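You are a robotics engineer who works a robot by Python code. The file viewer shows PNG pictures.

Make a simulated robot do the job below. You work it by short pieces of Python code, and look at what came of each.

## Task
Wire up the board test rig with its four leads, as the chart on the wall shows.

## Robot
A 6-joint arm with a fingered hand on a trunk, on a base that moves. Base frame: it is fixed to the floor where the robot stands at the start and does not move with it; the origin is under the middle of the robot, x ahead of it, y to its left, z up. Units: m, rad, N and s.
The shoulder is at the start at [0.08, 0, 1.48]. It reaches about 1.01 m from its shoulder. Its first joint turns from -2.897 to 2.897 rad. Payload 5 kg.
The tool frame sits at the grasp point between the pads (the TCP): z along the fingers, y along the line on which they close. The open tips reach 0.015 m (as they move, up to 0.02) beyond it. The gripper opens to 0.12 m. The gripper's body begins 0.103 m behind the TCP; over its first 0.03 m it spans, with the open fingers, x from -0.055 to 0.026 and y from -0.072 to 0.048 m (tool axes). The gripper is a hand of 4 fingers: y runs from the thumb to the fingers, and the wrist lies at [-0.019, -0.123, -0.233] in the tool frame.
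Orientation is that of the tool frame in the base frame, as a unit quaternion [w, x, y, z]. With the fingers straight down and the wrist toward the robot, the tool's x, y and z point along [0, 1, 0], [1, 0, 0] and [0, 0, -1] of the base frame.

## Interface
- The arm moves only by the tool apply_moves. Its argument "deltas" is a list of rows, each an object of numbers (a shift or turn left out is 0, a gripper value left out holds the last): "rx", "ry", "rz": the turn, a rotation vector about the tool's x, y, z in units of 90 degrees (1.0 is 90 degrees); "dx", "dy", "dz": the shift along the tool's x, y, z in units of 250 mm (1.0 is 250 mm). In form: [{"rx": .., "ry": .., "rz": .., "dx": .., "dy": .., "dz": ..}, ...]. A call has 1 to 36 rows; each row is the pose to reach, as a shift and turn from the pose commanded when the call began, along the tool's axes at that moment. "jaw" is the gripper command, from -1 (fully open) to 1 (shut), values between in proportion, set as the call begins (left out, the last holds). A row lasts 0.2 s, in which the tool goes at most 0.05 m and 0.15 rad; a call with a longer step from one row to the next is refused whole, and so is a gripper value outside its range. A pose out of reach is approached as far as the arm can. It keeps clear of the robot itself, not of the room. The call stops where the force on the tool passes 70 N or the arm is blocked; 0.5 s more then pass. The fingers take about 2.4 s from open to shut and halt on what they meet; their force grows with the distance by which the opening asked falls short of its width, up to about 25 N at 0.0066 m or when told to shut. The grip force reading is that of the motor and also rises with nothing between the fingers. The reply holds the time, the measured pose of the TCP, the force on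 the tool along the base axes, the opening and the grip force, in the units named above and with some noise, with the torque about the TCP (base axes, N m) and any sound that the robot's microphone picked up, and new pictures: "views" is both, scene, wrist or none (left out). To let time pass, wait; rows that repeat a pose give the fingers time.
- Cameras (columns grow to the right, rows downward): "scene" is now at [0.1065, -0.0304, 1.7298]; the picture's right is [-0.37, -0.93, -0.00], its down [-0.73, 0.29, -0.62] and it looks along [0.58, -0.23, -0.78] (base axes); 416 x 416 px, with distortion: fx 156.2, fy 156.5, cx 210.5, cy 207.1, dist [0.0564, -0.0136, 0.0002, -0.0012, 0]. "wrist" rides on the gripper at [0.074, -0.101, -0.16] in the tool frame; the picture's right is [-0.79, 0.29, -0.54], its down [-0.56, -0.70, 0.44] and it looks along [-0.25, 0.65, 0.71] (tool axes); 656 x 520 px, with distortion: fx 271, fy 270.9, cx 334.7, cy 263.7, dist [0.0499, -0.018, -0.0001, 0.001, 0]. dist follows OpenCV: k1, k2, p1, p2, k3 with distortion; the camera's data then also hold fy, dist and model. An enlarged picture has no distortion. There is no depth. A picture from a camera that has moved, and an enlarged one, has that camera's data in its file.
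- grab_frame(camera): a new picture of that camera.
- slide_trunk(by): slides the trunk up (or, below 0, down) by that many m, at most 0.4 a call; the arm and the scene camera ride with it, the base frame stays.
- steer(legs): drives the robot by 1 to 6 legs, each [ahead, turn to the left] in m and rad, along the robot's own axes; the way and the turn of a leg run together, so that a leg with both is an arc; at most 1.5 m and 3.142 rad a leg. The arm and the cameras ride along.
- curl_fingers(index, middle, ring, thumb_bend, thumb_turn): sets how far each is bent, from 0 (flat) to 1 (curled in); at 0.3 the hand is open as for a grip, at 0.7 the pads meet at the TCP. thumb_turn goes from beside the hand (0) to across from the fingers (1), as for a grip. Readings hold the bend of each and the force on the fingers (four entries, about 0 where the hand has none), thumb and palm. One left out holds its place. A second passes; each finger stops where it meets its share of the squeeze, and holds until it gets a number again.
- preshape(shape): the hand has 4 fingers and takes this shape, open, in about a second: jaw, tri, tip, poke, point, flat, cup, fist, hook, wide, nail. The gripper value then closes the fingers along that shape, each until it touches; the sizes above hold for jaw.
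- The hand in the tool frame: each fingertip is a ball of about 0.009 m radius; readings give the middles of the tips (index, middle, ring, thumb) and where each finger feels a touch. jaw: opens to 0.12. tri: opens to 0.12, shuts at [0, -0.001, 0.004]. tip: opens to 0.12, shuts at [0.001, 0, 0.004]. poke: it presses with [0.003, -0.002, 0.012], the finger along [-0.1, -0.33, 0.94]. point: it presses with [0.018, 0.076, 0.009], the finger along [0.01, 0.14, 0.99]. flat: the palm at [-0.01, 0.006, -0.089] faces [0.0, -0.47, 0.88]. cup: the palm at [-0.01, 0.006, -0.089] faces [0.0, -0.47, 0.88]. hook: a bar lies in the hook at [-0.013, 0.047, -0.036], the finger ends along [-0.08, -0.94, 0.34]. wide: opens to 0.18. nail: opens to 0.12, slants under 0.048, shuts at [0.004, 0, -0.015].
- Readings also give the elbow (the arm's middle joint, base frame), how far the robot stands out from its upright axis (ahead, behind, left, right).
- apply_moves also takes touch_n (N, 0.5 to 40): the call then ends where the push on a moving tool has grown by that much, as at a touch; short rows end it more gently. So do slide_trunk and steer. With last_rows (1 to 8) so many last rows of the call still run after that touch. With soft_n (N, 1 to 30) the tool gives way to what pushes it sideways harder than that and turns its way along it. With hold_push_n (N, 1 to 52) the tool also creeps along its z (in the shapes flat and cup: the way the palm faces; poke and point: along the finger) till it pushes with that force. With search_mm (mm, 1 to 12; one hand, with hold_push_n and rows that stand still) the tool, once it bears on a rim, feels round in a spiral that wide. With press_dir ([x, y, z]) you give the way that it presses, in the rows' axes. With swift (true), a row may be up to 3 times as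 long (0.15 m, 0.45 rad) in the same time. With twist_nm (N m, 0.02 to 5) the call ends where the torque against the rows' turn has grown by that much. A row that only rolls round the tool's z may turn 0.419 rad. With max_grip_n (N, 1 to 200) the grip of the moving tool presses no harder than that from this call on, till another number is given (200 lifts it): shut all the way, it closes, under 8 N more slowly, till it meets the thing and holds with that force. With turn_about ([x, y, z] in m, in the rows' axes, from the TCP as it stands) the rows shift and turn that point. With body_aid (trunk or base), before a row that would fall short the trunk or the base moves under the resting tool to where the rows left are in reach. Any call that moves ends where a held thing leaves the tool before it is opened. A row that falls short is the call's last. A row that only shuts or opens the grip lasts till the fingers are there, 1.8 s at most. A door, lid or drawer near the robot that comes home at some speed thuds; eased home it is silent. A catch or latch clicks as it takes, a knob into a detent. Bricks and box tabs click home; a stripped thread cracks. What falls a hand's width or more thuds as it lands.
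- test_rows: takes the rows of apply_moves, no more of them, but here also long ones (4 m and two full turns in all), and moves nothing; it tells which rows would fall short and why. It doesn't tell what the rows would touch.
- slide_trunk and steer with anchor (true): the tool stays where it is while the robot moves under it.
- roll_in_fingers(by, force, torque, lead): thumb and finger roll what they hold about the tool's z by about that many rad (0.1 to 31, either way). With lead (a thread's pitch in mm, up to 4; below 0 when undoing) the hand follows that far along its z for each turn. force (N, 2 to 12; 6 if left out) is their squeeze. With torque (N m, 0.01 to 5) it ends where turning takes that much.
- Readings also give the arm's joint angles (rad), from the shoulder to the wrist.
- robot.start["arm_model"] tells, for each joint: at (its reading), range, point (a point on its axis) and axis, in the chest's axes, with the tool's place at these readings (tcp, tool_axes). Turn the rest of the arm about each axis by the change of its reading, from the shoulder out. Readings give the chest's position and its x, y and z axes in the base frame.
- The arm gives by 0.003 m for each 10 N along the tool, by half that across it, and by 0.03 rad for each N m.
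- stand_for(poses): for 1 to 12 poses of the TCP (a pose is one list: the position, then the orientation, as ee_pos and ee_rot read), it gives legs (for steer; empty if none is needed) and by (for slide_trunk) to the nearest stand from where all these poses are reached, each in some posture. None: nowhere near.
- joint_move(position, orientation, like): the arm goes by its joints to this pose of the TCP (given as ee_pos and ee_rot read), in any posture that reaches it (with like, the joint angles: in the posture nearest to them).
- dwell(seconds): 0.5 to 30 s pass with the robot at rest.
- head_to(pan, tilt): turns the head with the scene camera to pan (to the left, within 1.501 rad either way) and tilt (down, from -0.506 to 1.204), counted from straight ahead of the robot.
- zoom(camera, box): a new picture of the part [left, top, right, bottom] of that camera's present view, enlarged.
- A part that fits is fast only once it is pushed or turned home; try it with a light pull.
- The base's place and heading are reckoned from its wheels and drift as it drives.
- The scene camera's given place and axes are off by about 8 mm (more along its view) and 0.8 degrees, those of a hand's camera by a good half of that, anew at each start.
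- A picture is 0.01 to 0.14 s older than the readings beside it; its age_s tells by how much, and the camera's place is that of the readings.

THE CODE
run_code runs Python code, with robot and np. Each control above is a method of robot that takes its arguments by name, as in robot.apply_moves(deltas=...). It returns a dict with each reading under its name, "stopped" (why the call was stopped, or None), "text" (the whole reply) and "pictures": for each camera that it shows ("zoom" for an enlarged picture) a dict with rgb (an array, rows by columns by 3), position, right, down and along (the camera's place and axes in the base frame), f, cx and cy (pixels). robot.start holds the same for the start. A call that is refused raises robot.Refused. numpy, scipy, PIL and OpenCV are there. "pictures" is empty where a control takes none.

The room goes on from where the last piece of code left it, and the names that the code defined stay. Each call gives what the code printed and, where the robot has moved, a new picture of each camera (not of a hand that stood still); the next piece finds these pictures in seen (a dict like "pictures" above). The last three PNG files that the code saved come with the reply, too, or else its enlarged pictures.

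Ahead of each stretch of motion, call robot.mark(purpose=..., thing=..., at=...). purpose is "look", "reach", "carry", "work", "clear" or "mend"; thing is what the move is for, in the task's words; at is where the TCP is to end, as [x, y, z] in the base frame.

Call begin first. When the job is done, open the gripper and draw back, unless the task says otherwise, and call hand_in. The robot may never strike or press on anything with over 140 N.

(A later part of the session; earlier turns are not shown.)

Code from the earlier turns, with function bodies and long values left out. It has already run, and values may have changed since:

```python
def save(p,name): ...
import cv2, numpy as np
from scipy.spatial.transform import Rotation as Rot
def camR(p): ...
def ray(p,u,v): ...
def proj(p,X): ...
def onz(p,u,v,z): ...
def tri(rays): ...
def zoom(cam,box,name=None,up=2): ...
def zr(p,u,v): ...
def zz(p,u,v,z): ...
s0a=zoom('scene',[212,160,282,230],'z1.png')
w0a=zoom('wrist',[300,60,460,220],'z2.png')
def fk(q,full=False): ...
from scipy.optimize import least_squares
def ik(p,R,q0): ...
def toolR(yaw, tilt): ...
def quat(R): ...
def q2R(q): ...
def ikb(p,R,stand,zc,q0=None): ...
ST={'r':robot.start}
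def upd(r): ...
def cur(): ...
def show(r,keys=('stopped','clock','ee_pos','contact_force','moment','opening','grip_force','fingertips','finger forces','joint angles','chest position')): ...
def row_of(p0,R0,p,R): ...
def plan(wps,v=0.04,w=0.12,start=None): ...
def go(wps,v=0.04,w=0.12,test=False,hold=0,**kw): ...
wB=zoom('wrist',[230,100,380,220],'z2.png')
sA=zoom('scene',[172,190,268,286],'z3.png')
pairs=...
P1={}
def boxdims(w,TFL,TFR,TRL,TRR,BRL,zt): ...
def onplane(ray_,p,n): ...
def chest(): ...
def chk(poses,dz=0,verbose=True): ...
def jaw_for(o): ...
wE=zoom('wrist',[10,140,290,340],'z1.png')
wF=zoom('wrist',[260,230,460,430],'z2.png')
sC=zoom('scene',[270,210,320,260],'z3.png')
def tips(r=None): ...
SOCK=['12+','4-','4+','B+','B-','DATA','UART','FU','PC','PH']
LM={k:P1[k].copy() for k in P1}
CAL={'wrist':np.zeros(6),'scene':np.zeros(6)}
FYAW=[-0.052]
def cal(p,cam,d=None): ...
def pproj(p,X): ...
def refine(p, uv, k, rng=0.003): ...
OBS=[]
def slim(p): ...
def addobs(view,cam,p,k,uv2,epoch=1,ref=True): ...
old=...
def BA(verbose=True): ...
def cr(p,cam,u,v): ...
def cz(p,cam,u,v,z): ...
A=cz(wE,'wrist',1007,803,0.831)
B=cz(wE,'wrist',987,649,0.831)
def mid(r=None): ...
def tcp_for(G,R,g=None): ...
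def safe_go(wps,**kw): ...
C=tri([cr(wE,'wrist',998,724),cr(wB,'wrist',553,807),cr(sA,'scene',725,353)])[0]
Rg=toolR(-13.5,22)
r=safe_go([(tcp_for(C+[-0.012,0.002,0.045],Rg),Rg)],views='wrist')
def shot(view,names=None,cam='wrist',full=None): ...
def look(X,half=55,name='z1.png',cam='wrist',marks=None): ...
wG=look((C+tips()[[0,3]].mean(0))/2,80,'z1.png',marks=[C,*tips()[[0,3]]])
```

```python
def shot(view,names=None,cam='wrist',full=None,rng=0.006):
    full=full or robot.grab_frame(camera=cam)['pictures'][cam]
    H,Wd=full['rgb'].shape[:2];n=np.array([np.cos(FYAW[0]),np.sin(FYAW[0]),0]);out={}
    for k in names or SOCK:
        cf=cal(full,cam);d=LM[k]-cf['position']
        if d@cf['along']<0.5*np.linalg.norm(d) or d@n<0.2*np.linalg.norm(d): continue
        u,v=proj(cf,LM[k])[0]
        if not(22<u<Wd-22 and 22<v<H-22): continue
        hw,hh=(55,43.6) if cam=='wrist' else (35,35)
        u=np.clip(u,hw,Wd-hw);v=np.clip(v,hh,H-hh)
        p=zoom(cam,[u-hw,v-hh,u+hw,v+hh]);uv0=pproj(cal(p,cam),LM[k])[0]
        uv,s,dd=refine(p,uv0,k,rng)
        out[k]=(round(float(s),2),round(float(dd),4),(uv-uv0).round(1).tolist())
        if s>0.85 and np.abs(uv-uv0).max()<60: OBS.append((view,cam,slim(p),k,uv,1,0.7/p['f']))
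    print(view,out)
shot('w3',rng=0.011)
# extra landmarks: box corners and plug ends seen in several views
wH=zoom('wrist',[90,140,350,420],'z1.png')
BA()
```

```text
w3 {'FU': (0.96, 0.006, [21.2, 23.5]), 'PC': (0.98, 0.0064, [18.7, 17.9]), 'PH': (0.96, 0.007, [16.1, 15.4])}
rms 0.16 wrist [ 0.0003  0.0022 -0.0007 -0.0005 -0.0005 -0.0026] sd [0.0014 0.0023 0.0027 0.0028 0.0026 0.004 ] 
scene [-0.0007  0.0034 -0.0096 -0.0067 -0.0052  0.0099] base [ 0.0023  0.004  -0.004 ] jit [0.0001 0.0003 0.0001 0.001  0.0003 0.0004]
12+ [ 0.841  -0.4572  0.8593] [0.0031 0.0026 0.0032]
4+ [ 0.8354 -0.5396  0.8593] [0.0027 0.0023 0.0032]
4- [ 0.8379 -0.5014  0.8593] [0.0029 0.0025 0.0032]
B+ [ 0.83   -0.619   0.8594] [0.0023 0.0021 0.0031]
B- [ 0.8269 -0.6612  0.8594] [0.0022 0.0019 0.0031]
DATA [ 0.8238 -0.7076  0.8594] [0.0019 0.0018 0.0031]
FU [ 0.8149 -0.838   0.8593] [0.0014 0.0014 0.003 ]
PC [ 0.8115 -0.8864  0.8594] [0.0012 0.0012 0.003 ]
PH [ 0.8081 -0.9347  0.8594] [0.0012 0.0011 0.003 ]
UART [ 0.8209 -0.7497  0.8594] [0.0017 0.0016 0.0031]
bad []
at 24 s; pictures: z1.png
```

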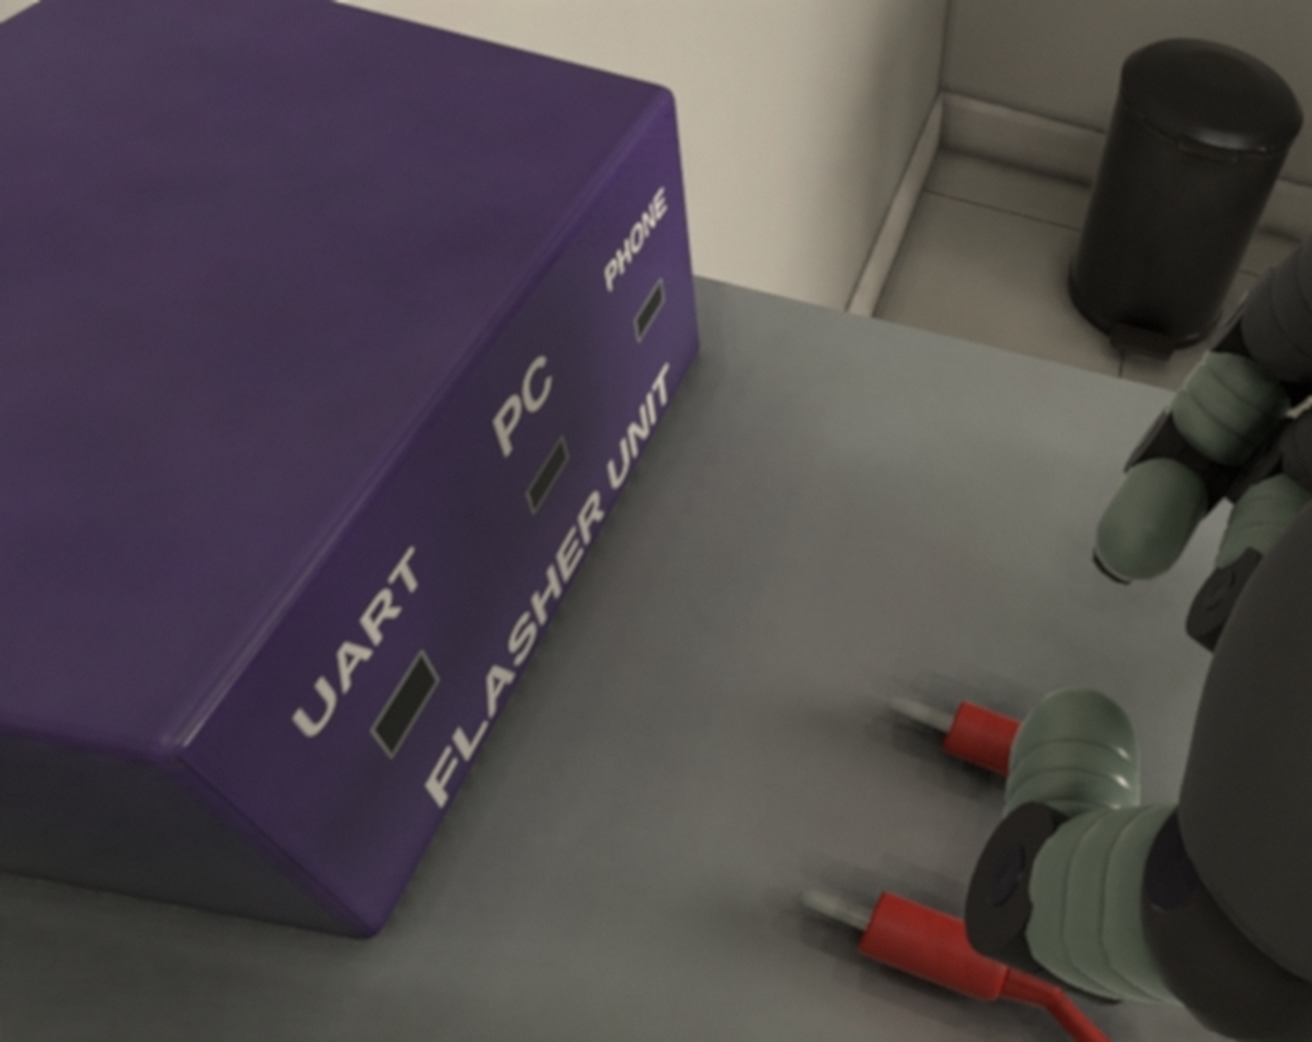

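```python
KN=[] # known points: (cam,pic,X,uv,sigma_m)
def addknown(cam,p,X,uv2,sig): KN.append((cam,slim(p),np.array(X),(np.array(uv2,float)+.5)/p['up']-.5,sig))
print(pproj(cal(wG,'wrist'),tips()[[0,3]])*2+.5)
addknown('wrist',wG,tips()[0],(878,186),0.0007)
def BA(verbose=True):
    names=sorted({o[3] for o in OBS});views=sorted({o[0] for o in OBS})
    ni={k:i for i,k in enumerate(names)};vi={k:i for i,k in enumerate(views)}
    def unpack(x): return x[:6],x[6:12],x[12:15],x[15:15+3*len(names)].reshape(-1,3),x[15+3*len(names):].reshape(-1,6)
    pos=np.array([o[2]['position'] for o in OBS]);RR=np.array([camR(o[2]) for o in OBS]);ff=np.array([o[2]['f'] for o in OBS])
    xy=np.array([(o[4]-[o[2]['cx'],o[2]['cy']])/o[2]['f'] for o in OBS]);sg=np.array([o[6] for o in OBS])
    isw=np.array([o[1]=='wrist' for o in OBS]);ep0=np.array([o[5]==0 for o in OBS]);vv=np.array([vi[o[0]] for o in OBS]);ll=np.array([ni[o[3]] for o in OBS])
    def f(x,split=False):
        dw,ds,b,L,J=unpack(x);Rb=Rot.from_euler('z',b[2]).as_matrix()
        X=L[ll].copy();X[ep0]=X[ep0]@Rb.T+[b[0],b[1],0]
        D=np.where(isw[:,None],dw,ds)+J[vv]
        c=np.einsum('ni,nij->nj',X-pos,RR)-D[:,:3];c=Rot.from_rotvec(D[:,3:]).apply(c,inverse=True)
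        r=list(((c[:,:2]/c[:,2:]-xy)/sg[:,None]).ravel());no=len(r)
        for cam,p,Xk,uv,sig in KN:
            q=cal(p,cam,dw if cam=='wrist' else ds);r+=list((pproj(q,Xk)[0]-uv)/p['f']*np.linalg.norm(Xk-q['position'])/sig)
        r+=list(dw/([0.004]*3+[0.007]*3))+list(ds/([0.007,0.007,0.012]+[0.012]*3))+list(b/[0.02,0.02,0.02])
        r+=list((J/([0.0003]*3+[0.0007]*3)).ravel())
        for g in (SOCK[:3],SOCK[3:7],SOCK[7:]):
            z=np.array([L[ni[k]][2] for k in g]);r+=list((z-z.mean())/0.0001)
        for k,ax,val,sig in PRI: r.append((L[ni[k]][ax]-val)/sig)
        return (np.array(r),no) if split else np.array(r)
    x0=np.r_[CAL['wrist'],CAL['scene'],np.zeros(3),np.ravel([LM[k] for k in names]),np.zeros(6*len(views))]
    s=least_squares(f,x0,loss='soft_l1',f_scale=2,x_scale=0.001)
    dw,ds,b,L,J=unpack(s.x);CAL['wrist']=dw;CAL['scene']=ds
    sd=np.sqrt(np.diag(np.linalg.inv(s.jac.T@s.jac)))
    for k in names: LM[k]=L[ni[k]].copy()
    if verbose:
        r,no=f(s.x,True);print('rms',np.sqrt(np.mean(r[:no]**2)).round(2),'wrist',dw,'sd',sd[:6],'\nscene',ds,'base',b,'jit',np.abs(J).max(0),'known',r[no:no+2*len(KN)].round(1))
        for k in names: print(k,LM[k],sd[15+3*ni[k]:18+3*ni[k]])
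        bad=[(OBS[i//2][0],OBS[i//2][3],round(r[i],1)) for i in range(no) if abs(r[i])>4];print('bad',bad)
PRI=[]
BA()
T=tri([cr(wG,'wrist',331,551),cr(wE,'wrist',987,650),cr(wB,'wrist',604,769)]);print('pin tip',T)
F=tri([cr(wG,'wrist',464,600),cr(wE,'wrist',992,684),cr(wB,'wrist',580,783)]);print('body front',F)
print('flBL',tri([cr(wE,'wrist',692,498),cr(wB,'wrist',527,484),cr(wH,'wrist',372,940)]))
print('flBR',tri([cr(wE,'wrist',1204,418),cr(wB,'wrist',968,851),cr(wH,'wrist',700,356)]))
zc=F[0][2]
pts=[cz(wH,'wrist',*x,zc) for x in [(802,897),(869,921),(1003,982),(1055,997),(884,893),(859,950)]];print(np.array(pts),[np.linalg.norm(pts[i+1]-pts[i]).round(4) for i in range(5)])
print('r2 tail',cz(wE,'wrist',1007,803,zc),'rear',cz(wE,'wrist',1003,768,zc))
```

```text
[[866.9568 203.0081]
 [751.872  653.8551]]
rms 0.16 wrist [-0.0003  0.004   0.0005  0.0011 -0.0013 -0.0036] sd [0.0008 0.0009 0.0023 0.0021 0.0018 0.0032] 
scene [-0.0006  0.0044 -0.0094 -0.0072 -0.0062  0.0083] base [ 0.0032  0.0038 -0.0038] jit [0.0001 0.0003 0.0001 0.0011 0.0003 0.0003] known [-0.2  0.2]
12+ [ 0.8405 -0.4562  0.8573] [0.0025 0.0023 0.0023]
4+ [ 0.8351 -0.5387  0.8573] [0.0022 0.0021 0.0023]
4- [ 0.8375 -0.5004  0.8573] [0.0023 0.0022 0.0023]
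B+ [ 0.8299 -0.6182  0.8572] [0.0019 0.0018 0.002 ]
B- [ 0.8269 -0.6605  0.8572] [0.0018 0.0017 0.002 ]
DATA [ 0.8238 -0.7069  0.8572] [0.0016 0.0015 0.002 ]
FU [ 0.8152 -0.8375  0.8571] [0.0011 0.0012 0.0016]
PC [ 0.8119 -0.886   0.8571] [0.001  0.0011 0.0016]
PH [ 0.8086 -0.9344  0.8571] [0.0009 0.001  0.0016]
UART [ 0.821  -0.7491  0.8572] [0.0015 0.0014 0.002 ]
bad []
pin tip (array([ 0.7407, -0.8668,  0.8223]), [0.0002, 0.0006, 0.0004])
body front (array([ 0.7276, -0.8634,  0.8249]), [0.0006, 0.0005, 0.0006])
flBL (array([ 0.8196, -0.8118,  0.8189]), [0.0008, 0.0004, 0.0007])
flBR (array([ 0.8089, -0.9608,  0.8188]), [0.0017, 0.0004, 0.0019])
[[ 0.7495 -0.8251  0.8249]
 [ 0.7367 -0.8225  0.8249]
 [ 0.711  -0.815   0.8249]
 [ 0.7013 -0.8136  0.8249]
 [ 0.7349 -0.8277  0.8249]
 [ 0.7376 -0.8174  0.8249]] [np.float64(0.0131), np.float64(0.0268), np.float64(0.0098), np.float64(0.0365), np.float64(0.0106)]
r2 tail [ 0.692  -0.8547  0.8249] rear [ 0.7022 -0.8573  0.8249]
at 24 s; pictures: none, as the robot has not moved
```

```python
ZT=0.82
def tooldir(v): return [float(x) for x in cur()[1].T@np.array(v,float)]
Gr=np.array([0.7135,-0.860,ZT+0.014])
g=np.array([0.0037,-0.001,-0.016])
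robot.mark(purpose='reach',thing='red lead, first plug',at=list(map(float,tcp_for(Gr-[0,0,0.005],Rg,g))))
r=safe_go([(tcp_for(Gr+[-0.002,0,0.012],Rg,g),Rg),(tcp_for(Gr,Rg,g),Rg)],v=0.012,jaw=jaw_for(0.021));show(r)
r=go([(tcp_for(Gr-[0,0,0.010],Rg,g),Rg)],v=0.002,touch_n=2.5);show(r);print(tips());print(r['text'][:200])
wI=look(tips()[[0,3]].mean(0),70,'z1.png',marks=[*tips()[[0,3]]])
```

```text
stopped : None
clock : 25.2
ee_pos : [0.7147, -0.8613, 0.8202]
contact_force : [-0.2, -0.5, 2.4]
moment : [0.13, -0.02, -0.04]
opening : 0.0219
grip_force : 0.0
fingertips : [[0.004, 0.0204, -0.015], [-0.0108, -0.004, -0.0564], [-0.0333, -0.0083, -0.066], [0.003, -0.0199, -0.0171]]
finger forces : [0.0, 0.0, 0.0, 0.0, 2.9, 0.1]
joint angles : [0.829, 0.227, 0.0, 1.269, -0.424, -0.866, 1.241]
chest position : [0.2615, -0.3603, 1.4809]
STOPPED stopped in row 3: the force on the tool changed by as much as was asked; the commanded pose now lies on the row's line, as far along as the tool got
stopped : stopped in row 3: the force on the tool changed by as much as was asked; the commanded pose now lies on the row's line, as far along as the tool got
clock : 26.2
ee_pos : [0.7162, -0.8627, 0.8203]
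contact_force : [-0.4, 0.1, 1.6]
moment : [0.09, 0.0, -0.04]
opening : 0.0224
grip_force : 0.1
fingertips : [[0.004, 0.0204, -0.015], [-0.0108, -0.004, -0.0564], [-0.0333, -0.0083, -0.066], [0.0024, -0.0209, -0.016]]
finger forces : [0.0, 0.0, 0.0, 0.0, 2.2, 0.0]
joint angles : [0.831, 0.229, 0.0, 1.271, -0.417, -0.869, 1.236]
chest position : [0.2616, -0.3605, 1.4808]
[[ 0.7096 -0.8821  0.8357]
 [ 0.687  -0.8516  0.8686]
 [ 0.6642 -0.8417  0.8692]
 [ 0.7175 -0.8415  0.8361]]
clock: 26.2
ee_pos: [0.7162, -0.8627, 0.8203]
ee_rot: [0.022, 0.975, -0.116, 0.188]
contact_force: [-0.4, 0.1, 1.6]
moment: [0.09, 0.0, -0.04]
opening: 0.0224
grip_force: 0.1
shape: nail
bend: [0.72,
at 26 s; pictures: scene, wrist, z1.png
```

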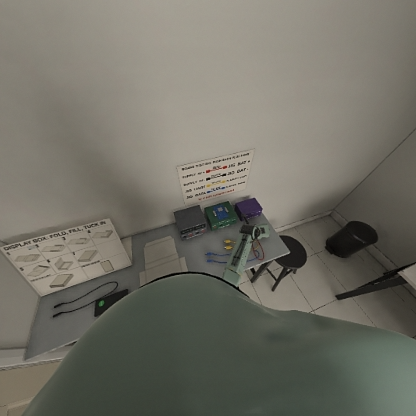

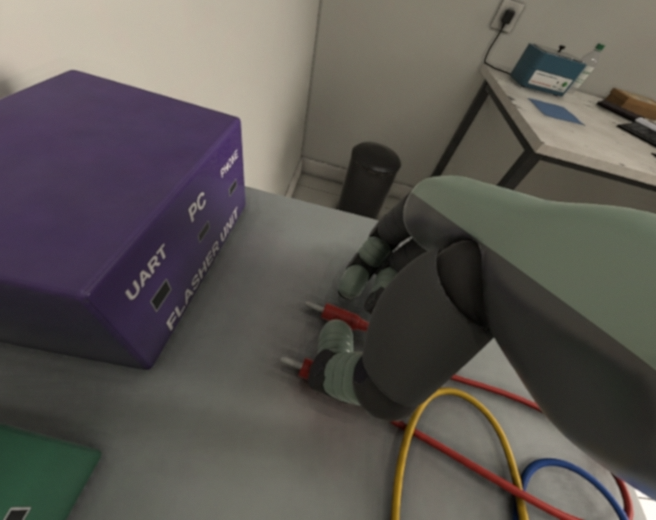

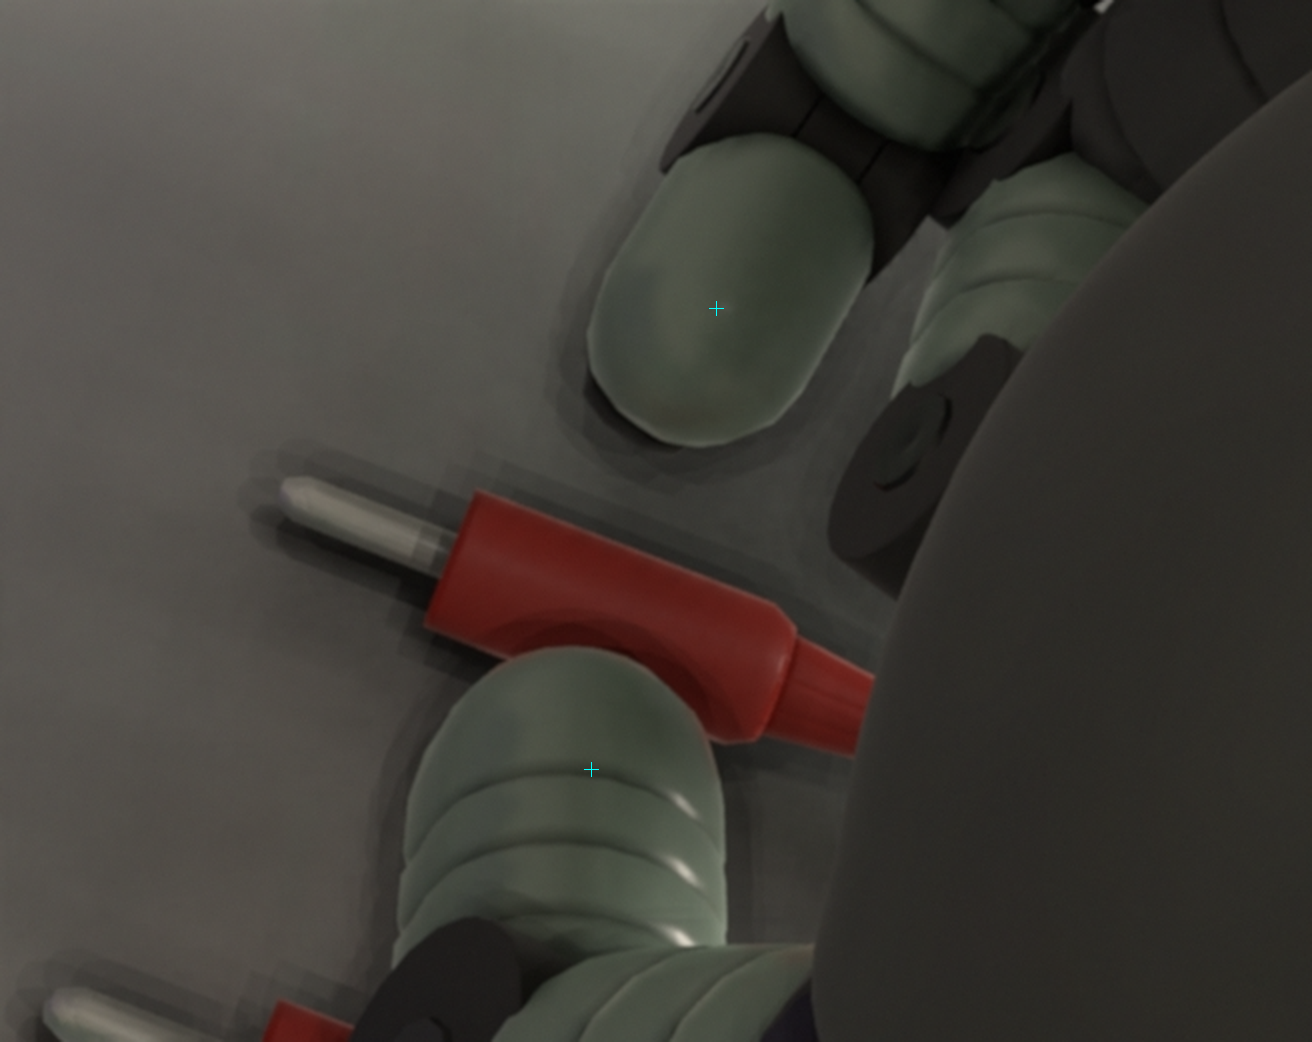

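```python
robot.mark(purpose='mend',thing='red lead, first plug',at=[0.705,-0.858,0.866])
Gup=np.array([0.7135,-0.860,ZT+0.045])
r=safe_go([(tcp_for(Gup,Rg,[0.001,0,0.004]),Rg)],v=0.02)
r=upd(robot.preshape(shape='tip'));show(r)
r=safe_go([(tcp_for(Gup-[0,0,0.018],Rg,[0.001,0,0.004]),Rg)],v=0.003,jaw=jaw_for(0.022),hold=3);show(r);print(tips(),r['bend'])
wI=look(tips()[[0,3]].mean(0),90,'z1.png',marks=[*tips()[[0,3]]])
sD=look(tips()[[0,3]].mean(0),30,'z2.png',cam='scene',marks=[*tips()[[0,3]]])
```

```text
stopped : None
clock : 28.4
ee_pos : [0.7109, -0.8585, 0.8675]
contact_force : [0.7, -0.2, -0.2]
moment : [0.01, 0.03, -0.01]
opening : 0.1081
grip_force : 0.1
fingertips : [[-0.0001, 0.0657, 0.0035], [-0.0108, -0.004, -0.0564], [-0.0333, -0.0083, -0.066], [0.0004, -0.0669, 0.0026]]
finger forces : [0.1, 0.1, 0.1, 0.0, 0.0, 0.0]
joint angles : [0.833, 0.197, 0.0, 1.452, -0.375, -1.005, 1.162]
chest position : [0.2618, -0.3606, 1.4809]
stopped : None
clock : 30.9
ee_pos : [0.7116, -0.8589, 0.8507]
contact_force : [0.3, -0.8, 0.4]
moment : [0.01, -0.01, 0.0]
opening : 0.0225
grip_force : 0.0
fingertips : [[0.0009, 0.02, 0.0054], [-0.0108, -0.004, -0.0564], [-0.0335, -0.007, -0.0655], [0.001, -0.0209, 0.0029]]
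finger forces : [0.0, 0.0, 0.1, 0.0, 0.1, 0.0]
joint angles : [0.836, 0.197, 0.0, 1.401, -0.379, -0.944, 1.176]
chest position : [0.2618, -0.3606, 1.4809]
[[ 0.7099 -0.879   0.8461]
 [ 0.6819 -0.8478  0.8988]
 [ 0.6588 -0.8394  0.8986]
 [ 0.7183 -0.839   0.8483]] [0.62, 0.93, 0.95, 0.62, 1.0]
at 31 s; pictures: scene, wrist, z1.png, z2.png
```

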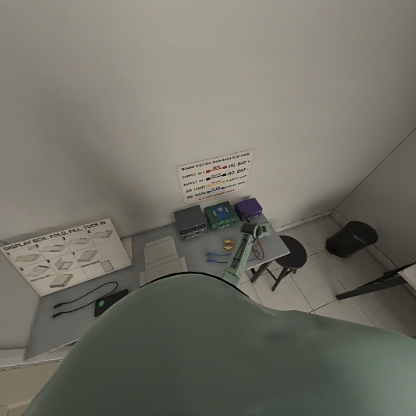

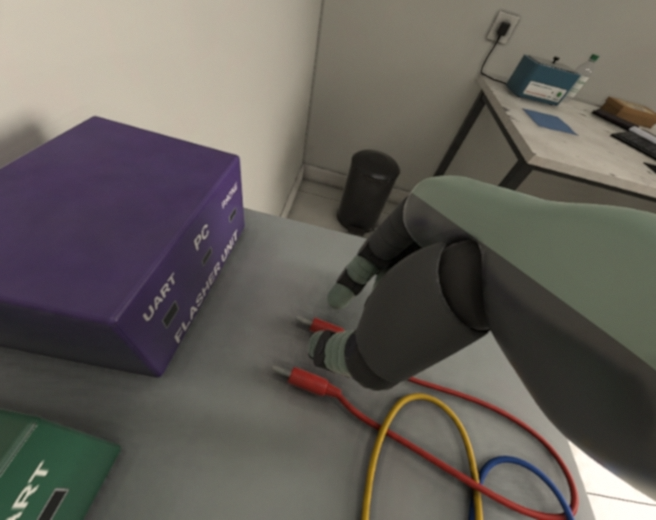

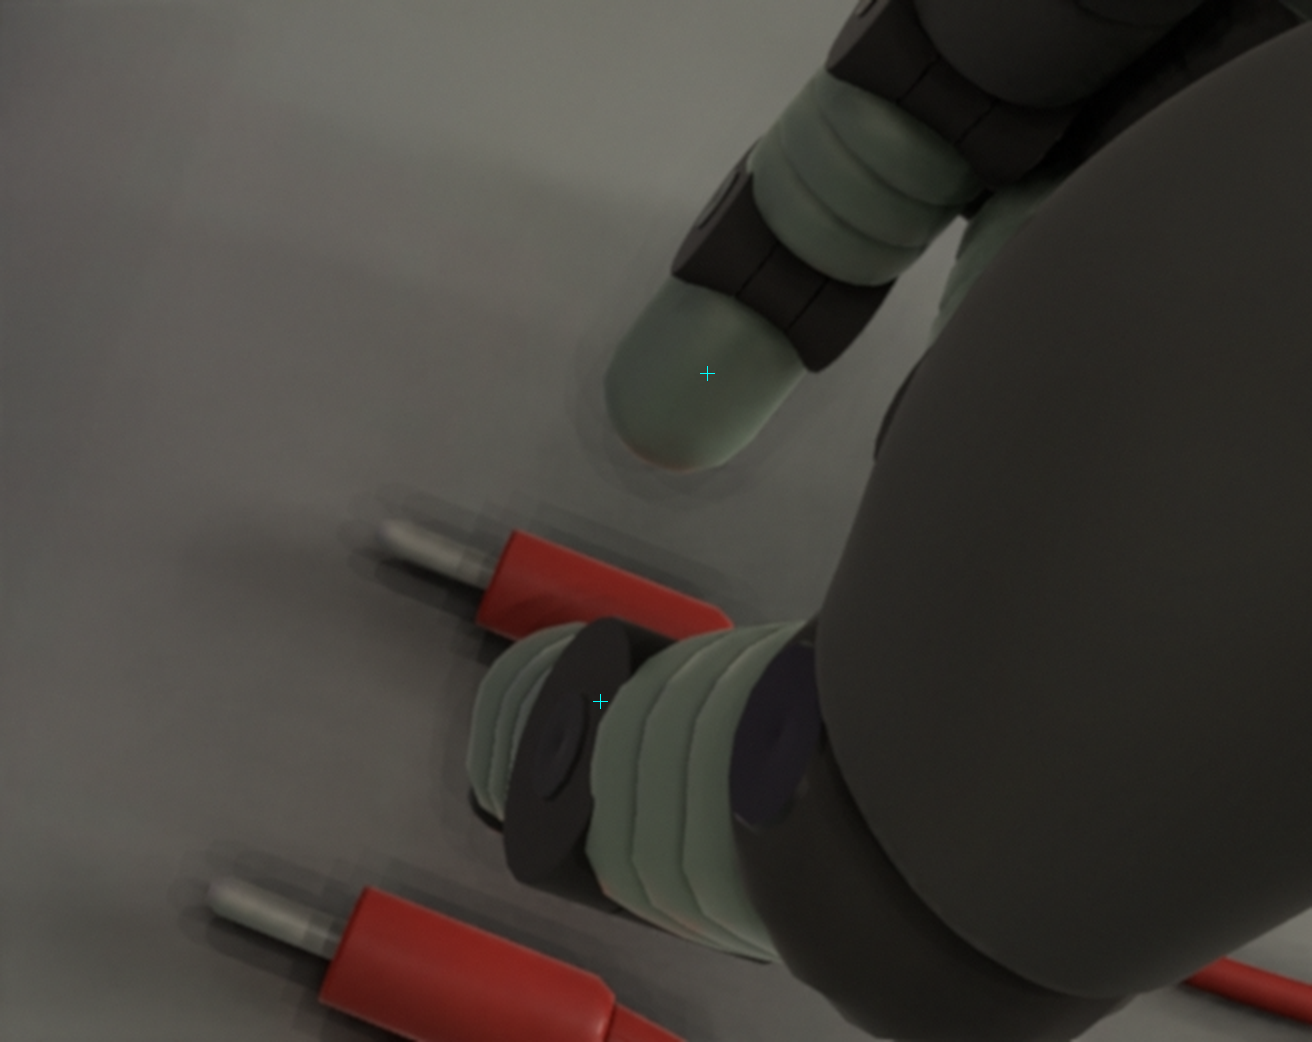

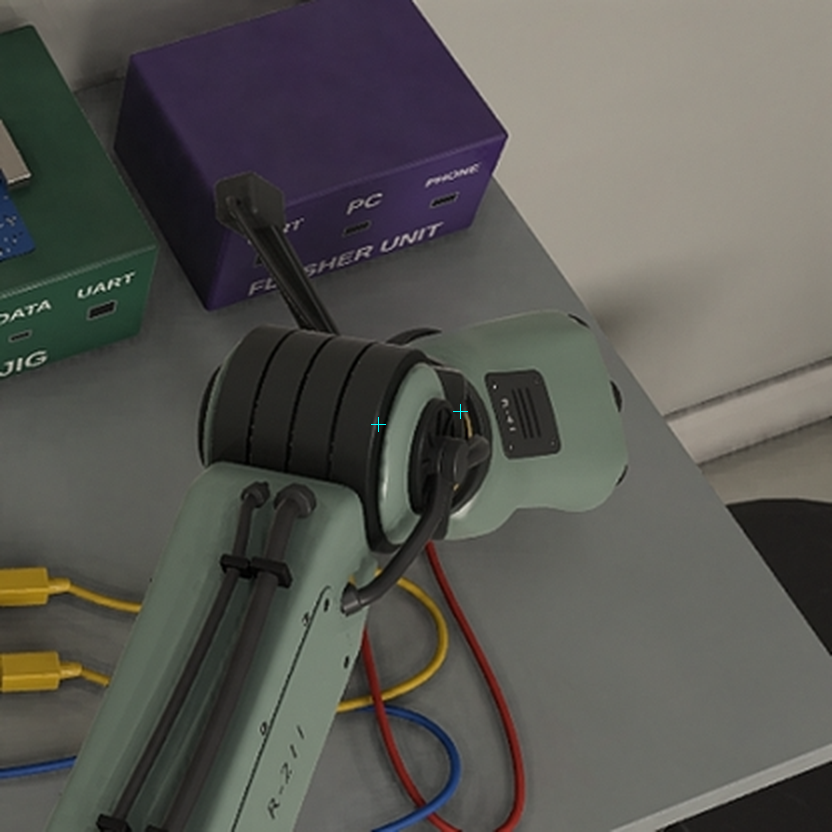

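```python
KN[0]=KN[0][:4]+(0.0012,)
addknown('wrist',wI,tips()[0],(686,389),0.0012)
shot('w4');BA()
T=tri([cr(wG,'wrist',331,551),cr(wE,'wrist',987,650),cr(wB,'wrist',604,769),cr(wI,'wrist',381,531)]);print('pin tip',T)
F=tri([cr(wG,'wrist',464,600),cr(wE,'wrist',992,684),cr(wB,'wrist',580,783),cr(wI,'wrist',493,576)]);print('body front',F)
a=np.array([np.cos(np.radians(-13.5)),np.sin(np.radians(-13.5)),0])
Gr=F[0]-a*0.0145;print(Gr)
g=np.array([0.001,-0.0004,0.004])
robot.mark(purpose='reach',thing='red lead, first plug',at=[float(Gr[0]),float(Gr[1]),0.832])
r=go([(tcp_for([Gr[0],Gr[1],0.838],Rg,g),Rg),(tcp_for([Gr[0],Gr[1],0.824],Rg,g),Rg)],v=0.003,touch_n=2.0);show(r);print(tips())
```

```text
w4 {'FU': (0.97, 0.003, [-15.3, 5.0]), 'PC': (0.71, 0.0035, [-12.1, 1.5]), 'PH': (0.99, 0.0039, [-9.5, -0.3])}
rms 0.2 wrist [ 0.0003  0.0025  0.001  -0.0006 -0.0011 -0.0033] sd [0.001  0.0011 0.0024 0.0022 0.002  0.0034] 
scene [-0.0006  0.0035 -0.0075 -0.0074 -0.0051  0.0091] base [ 0.0023  0.0043 -0.0039] jit [0.0005 0.0003 0.0006 0.001  0.0006 0.0004] known [-0.7  1.1  1.3 -0.6]
12+ [ 0.8411 -0.4577  0.8577] [0.0026 0.0023 0.0024]
4+ [ 0.8356 -0.5401  0.8577] [0.0023 0.002  0.0024]
4- [ 0.8381 -0.5019  0.8577] [0.0024 0.0021 0.0024]
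B+ [ 0.8302 -0.6194  0.8577] [0.002  0.0017 0.0022]
B- [ 0.8272 -0.6616  0.8577] [0.0018 0.0016 0.0022]
DATA [ 0.8241 -0.708   0.8577] [0.0016 0.0015 0.0022]
FU [ 0.8153 -0.8383  0.8578] [0.0011 0.0012 0.0019]
PC [ 0.8119 -0.8867  0.8578] [0.001  0.0011 0.0019]
PH [ 0.8086 -0.9351  0.8578] [0.0009 0.001  0.0019]
UART [ 0.8213 -0.7501  0.8577] [0.0015 0.0014 0.0022]
bad []
pin tip (array([ 0.7404, -0.8675,  0.8236]), [0.0004, 0.0005, 0.0004, 0.0002])
body front (array([ 0.7274, -0.8639,  0.8258]), [0.0008, 0.0008, 0.0006, 0.0009])
[ 0.7134 -0.8606  0.8258]
STOPPED stopped in row 8: the force on the tool changed by as much as was asked; the commanded pose now lies on the row's line, as far along as the tool got
stopped : stopped in row 8: the force on the tool changed by as much as was asked; the commanded pose now lies on the row's line, as far along as the tool got
clock : 33.0
ee_pos : [0.7112, -0.8605, 0.8354]
contact_force : [-0.6, 0.1, -0.8]
moment : [0.0, -0.01, 0.01]
opening : 0.0233
grip_force : 0.1
fingertips : [[0.0009, 0.02, 0.0054], [-0.0108, -0.004, -0.0564], [-0.033, -0.0081, -0.0655], [0.001, -0.0209, 0.0029]]
finger forces : [0.0, 0.0, 0.1, 0.0, 0.0, 0.1]
joint angles : [0.84, 0.209, 0.0, 1.344, -0.386, -0.918, 1.197]
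chest position : [0.2618, -0.3607, 1.4809]
[[ 0.7093 -0.8806  0.8305]
 [ 0.6818 -0.8498  0.8837]
 [ 0.6595 -0.8402  0.884 ]
 [ 0.718  -0.8406  0.8333]]
at 33 s; pictures: scene, wrist, 057_zoom.png, 058_zoom.png, 059_zoom.png
```

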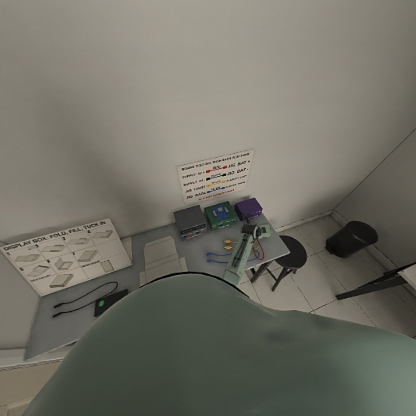

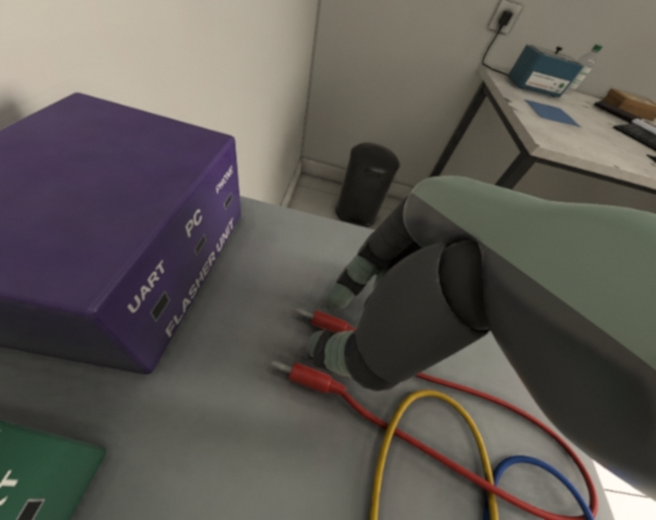

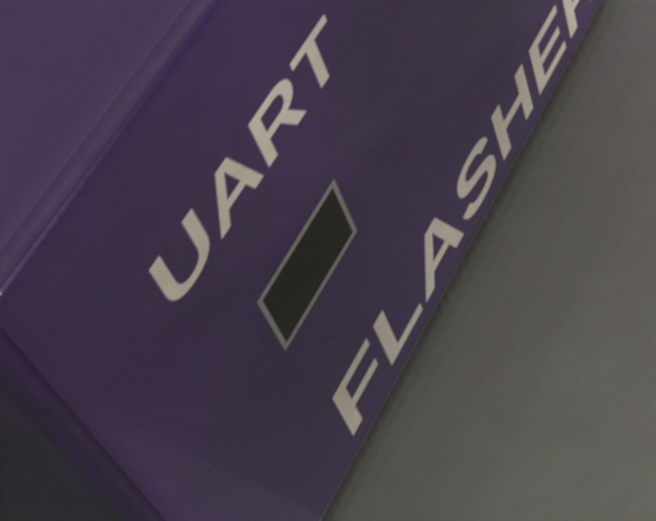

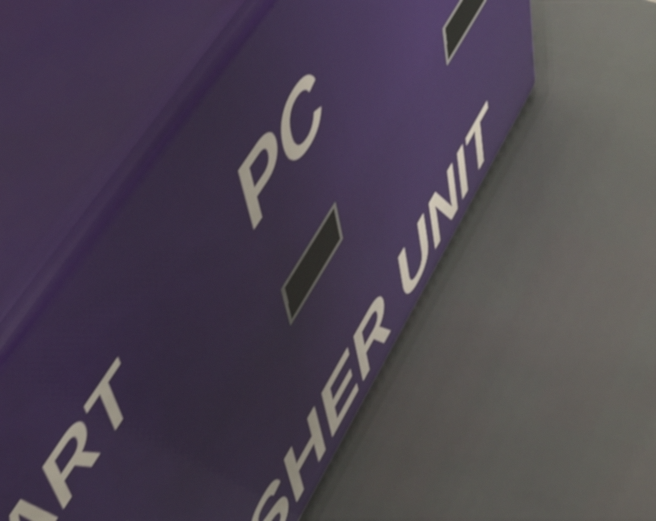

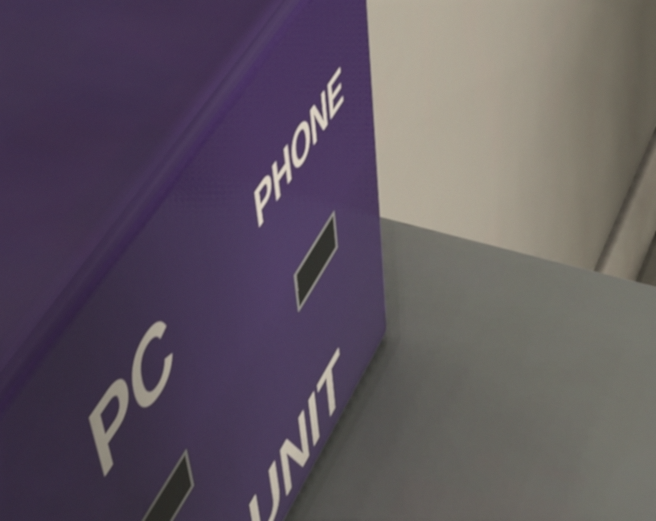

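```python
ZT=0.821
Z=dict(dx=0,dy=0,dz=0)
def still(n,**kw): return upd(robot.apply_moves(deltas=[dict(Z) for _ in range(n)],**kw))
r=still(3,hold_push_n=2,press_dir=tooldir([0,0,-1]));show(r);print(tips())
r=still(5,jaw=1,max_grip_n=12,hold_push_n=2,press_dir=tooldir([0,0,-1]));show(r);print(tips())
print(r['text'])
wI=look(tips()[[0,3]].mean(0),60,'z1.png',marks=[*tips()[[0,3]]])
```

```text
stopped : None
clock : 34.0
ee_pos : [0.7109, -0.8602, 0.8359]
contact_force : [-0.5, -0.2, 3.8]
moment : [0.09, -0.06, -0.01]
opening : 0.0197
grip_force : 0.1
fingertips : [[0.0009, 0.02, 0.0054], [-0.0108, -0.004, -0.0564], [-0.033, -0.0081, -0.0655], [0.0006, -0.0212, 0.0043]]
finger forces : [0.1, 0.1, 0.1, 0.0, 3.8, 0.1]
joint angles : [0.84, 0.211, 0.0, 1.344, -0.386, -0.918, 1.196]
chest position : [0.2613, -0.3601, 1.4809]
[[ 0.709  -0.8803  0.8311]
 [ 0.6815 -0.8494  0.8842]
 [ 0.6591 -0.8398  0.8843]
 [ 0.718  -0.8401  0.8323]]
stopped : None
clock : 36.6
ee_pos : [0.7103, -0.8599, 0.8363]
contact_force : [0.4, 0.1, 2.2]
moment : [0.04, -0.01, 0.01]
opening : 0.0045
grip_force : 5.1
fingertips : [[0.002, 0.0093, 0.0051], [-0.0108, -0.0041, -0.0612], [-0.0324, -0.0074, -0.0704], [-0.0002, -0.0123, 0.0031]]
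finger forces : [4.0, 0.0, 0.0, 0.0, 5.0, 0.0]
joint angles : [0.84, 0.209, 0.0, 1.346, -0.386, -0.918, 1.197]
chest position : [0.2616, -0.3603, 1.4809]
[[ 0.7118 -0.8698  0.8323]
 [ 0.6791 -0.8486  0.889 ]
 [ 0.6571 -0.8399  0.8895]
 [ 0.7141 -0.8481  0.8334]]
clock: 36.6
ee_pos: [0.7103, -0.8599, 0.8363]
ee_rot: [0.019, 0.975, -0.116, 0.19]
contact_force: [0.4, 0.1, 2.2]
mean force: [0.02, 0.28, 1.94]
moment: [0.04, -0.01, 0.01]
opening: 0.0045
grip_force: 5.1
shape: tip
bend: [0.69, 0.96, 0.98, 0.68, 1.0]
finger forces: [4.0, 0.0, 0.0, 0.0, 5.0, 0.0]
fingertips: [[0.002, 0.0093, 0.0051], [-0.0108, -0.0041, -0.0612], [-0.0324, -0.0074, -0.0704], [-0.0002, -0.0123, 0.0031]]
touch: [[0.0011, 0.0026, 0.0082], -, -, [-0.0017, -0.0058, 0.0087]]
joint angles: [0.84, 0.209, 0.0, 1.346, -0.386, -0.918, 1.197]
elbow: [0.4222, -0.4572, 1.0891]
joints allow a turn about the tool's z of: [1.745, -2.269]
trunk travel left (down, up): [-0.759, 0.081]
robot x, y, heading: [0.2622, -0.3621, -0.04]
stands out: [0.509, 0.296, 0.338, 0.528]
chest position: [0.2616, -0.3603, 1.4809]
chest axes: [[0.9993, -0.0365, 0.0001], [0.0365, 0.9993, -0.0001], [-0.0001, 0.0001, 1.0]]
head pan, tilt: [-0.374, 0.899]
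at 37 s; pictures: scene, wrist, z1.png
```

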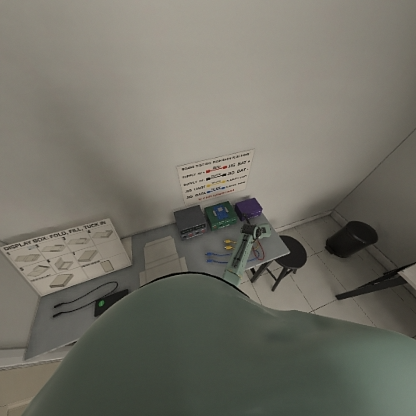

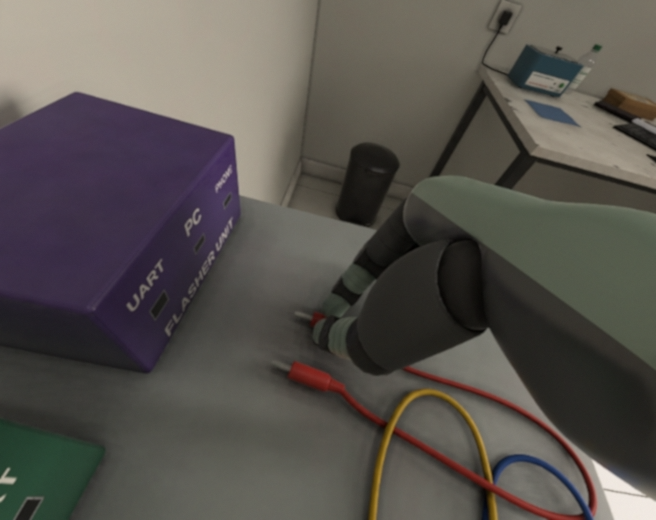

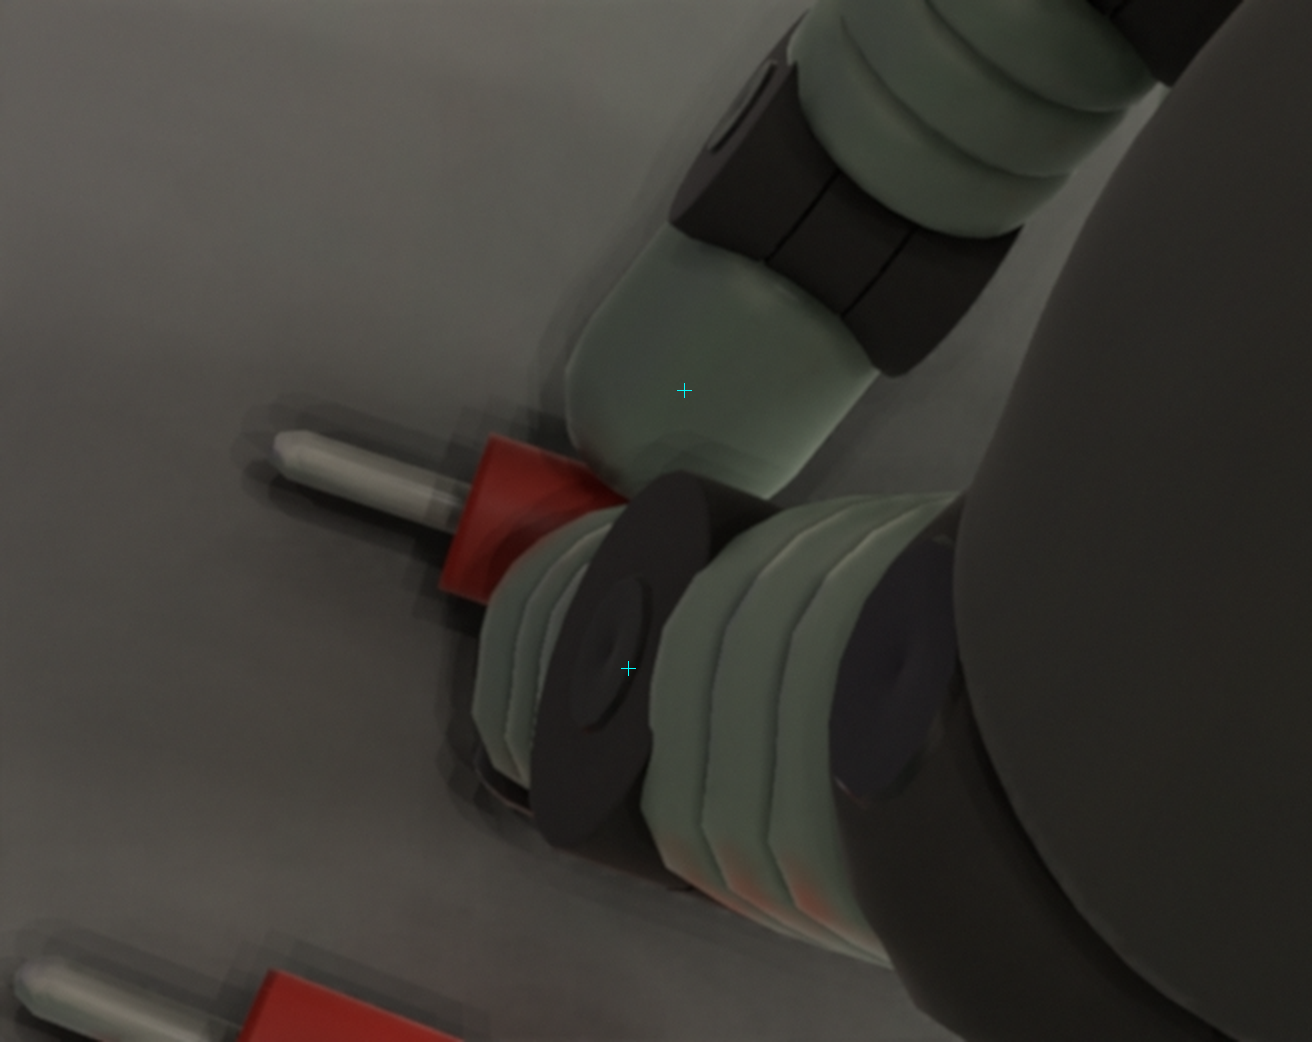

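```python
def toT(X,r=None):
    r=r or ST['r'];return (np.array(X)-np.array(r['ee_pos']))@q2R(r['ee_rot'])
w_grab=wI
for nm,a,b in [('thumbIP',(430,745),(207,541)),('indexDIP',(620,165),(250,312)),('indexPIP',(728,12),(310,228))]:
    X,e=tri([cr(wF,'wrist',*a),cr(sC,'scene',*b)]);print(nm,(X-np.array([0.5707,-0.8944,0.971]))@toolR(40,18),e)
print('tip/front on table',cz(wI,'wrist',274,448,0.8262),cz(wI,'wrist',462,510,0.8262))
tipT=toT(cz(wI,'wrist',274,448,0.8262));frT=toT(cz(wI,'wrist',462,510,0.8262));print(tipT,frT)
robot.mark(purpose='carry',thing='red lead to JIG BAT+',at=[0.80,-0.62,0.868])
p,R=cur()
r=safe_go([(p+[0,0,0.012],R),(p+[-0.012,0.002,0.04],R)],v=0.008);print(r['text'])
wI=look(tips()[[0,3]].mean(0),60,'z1.png',marks=[*tips()[[0,3]]])
```

```text
thumbIP [ 0.0092 -0.0497 -0.0209] [0.0011, 0.0011]
indexDIP [ 0.0101  0.0386 -0.0177] [0.0005, 0.0005]
indexPIP [ 0.0015  0.0776 -0.0226] [0.0021, 0.0021]
tip/front on table [ 0.7388 -0.8636  0.8262] [ 0.7255 -0.8612  0.8262]
[ 0.0227 -0.003   0.0201] [ 0.0102 -0.0022  0.015 ]
STOPPED stopped in row 5: the held thing left the tool; the commanded pose is now the measured one
clock: 38.0
ee_pos: [0.709, -0.8599, 0.8552]
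ee_rot: [0.018, 0.975, -0.116, 0.189]
contact_force: [-0.4, -0.5, -0.1]
moment: [0.02, 0.0, -0.02]
opening: 0.0
grip_force: 6.3
shape: tip
bend: [0.66, 0.93, 0.95, 0.7, 1.0]
finger forces: [0.0, 0.1, 0.0, 0.0, 0.0, 0.0]
fingertips: [[0.0027, 0.0065, 0.0056], [-0.0116, -0.0037, -0.056], [-0.0322, -0.0086, -0.0646], [-0.0006, -0.0096, 0.0035]]
joint angles: [0.841, 0.201, 0.0, 1.417, -0.368, -0.977, 1.166]
elbow: [0.4184, -0.4562, 1.09]
joints allow a turn about the tool's z of: [1.92, -2.618]
trunk travel left (down, up): [-0.759, 0.081]
robot x, y, heading: [0.2622, -0.3621, -0.04]
stands out: [0.509, 0.296, 0.338, 0.53]
chest position: [0.2608, -0.3614, 1.4806]
chest axes: [[0.9993, -0.0366, -0.0003], [0.0366, 0.9993, 0.0003], [0.0003, -0.0003, 1.0]]
head pan, tilt: [-0.374, 0.899]
stopped in row 5: the held thing left the tool; the commanded pose is now the measured one
at 38 s; pictures: scene, wrist, z1.png
```

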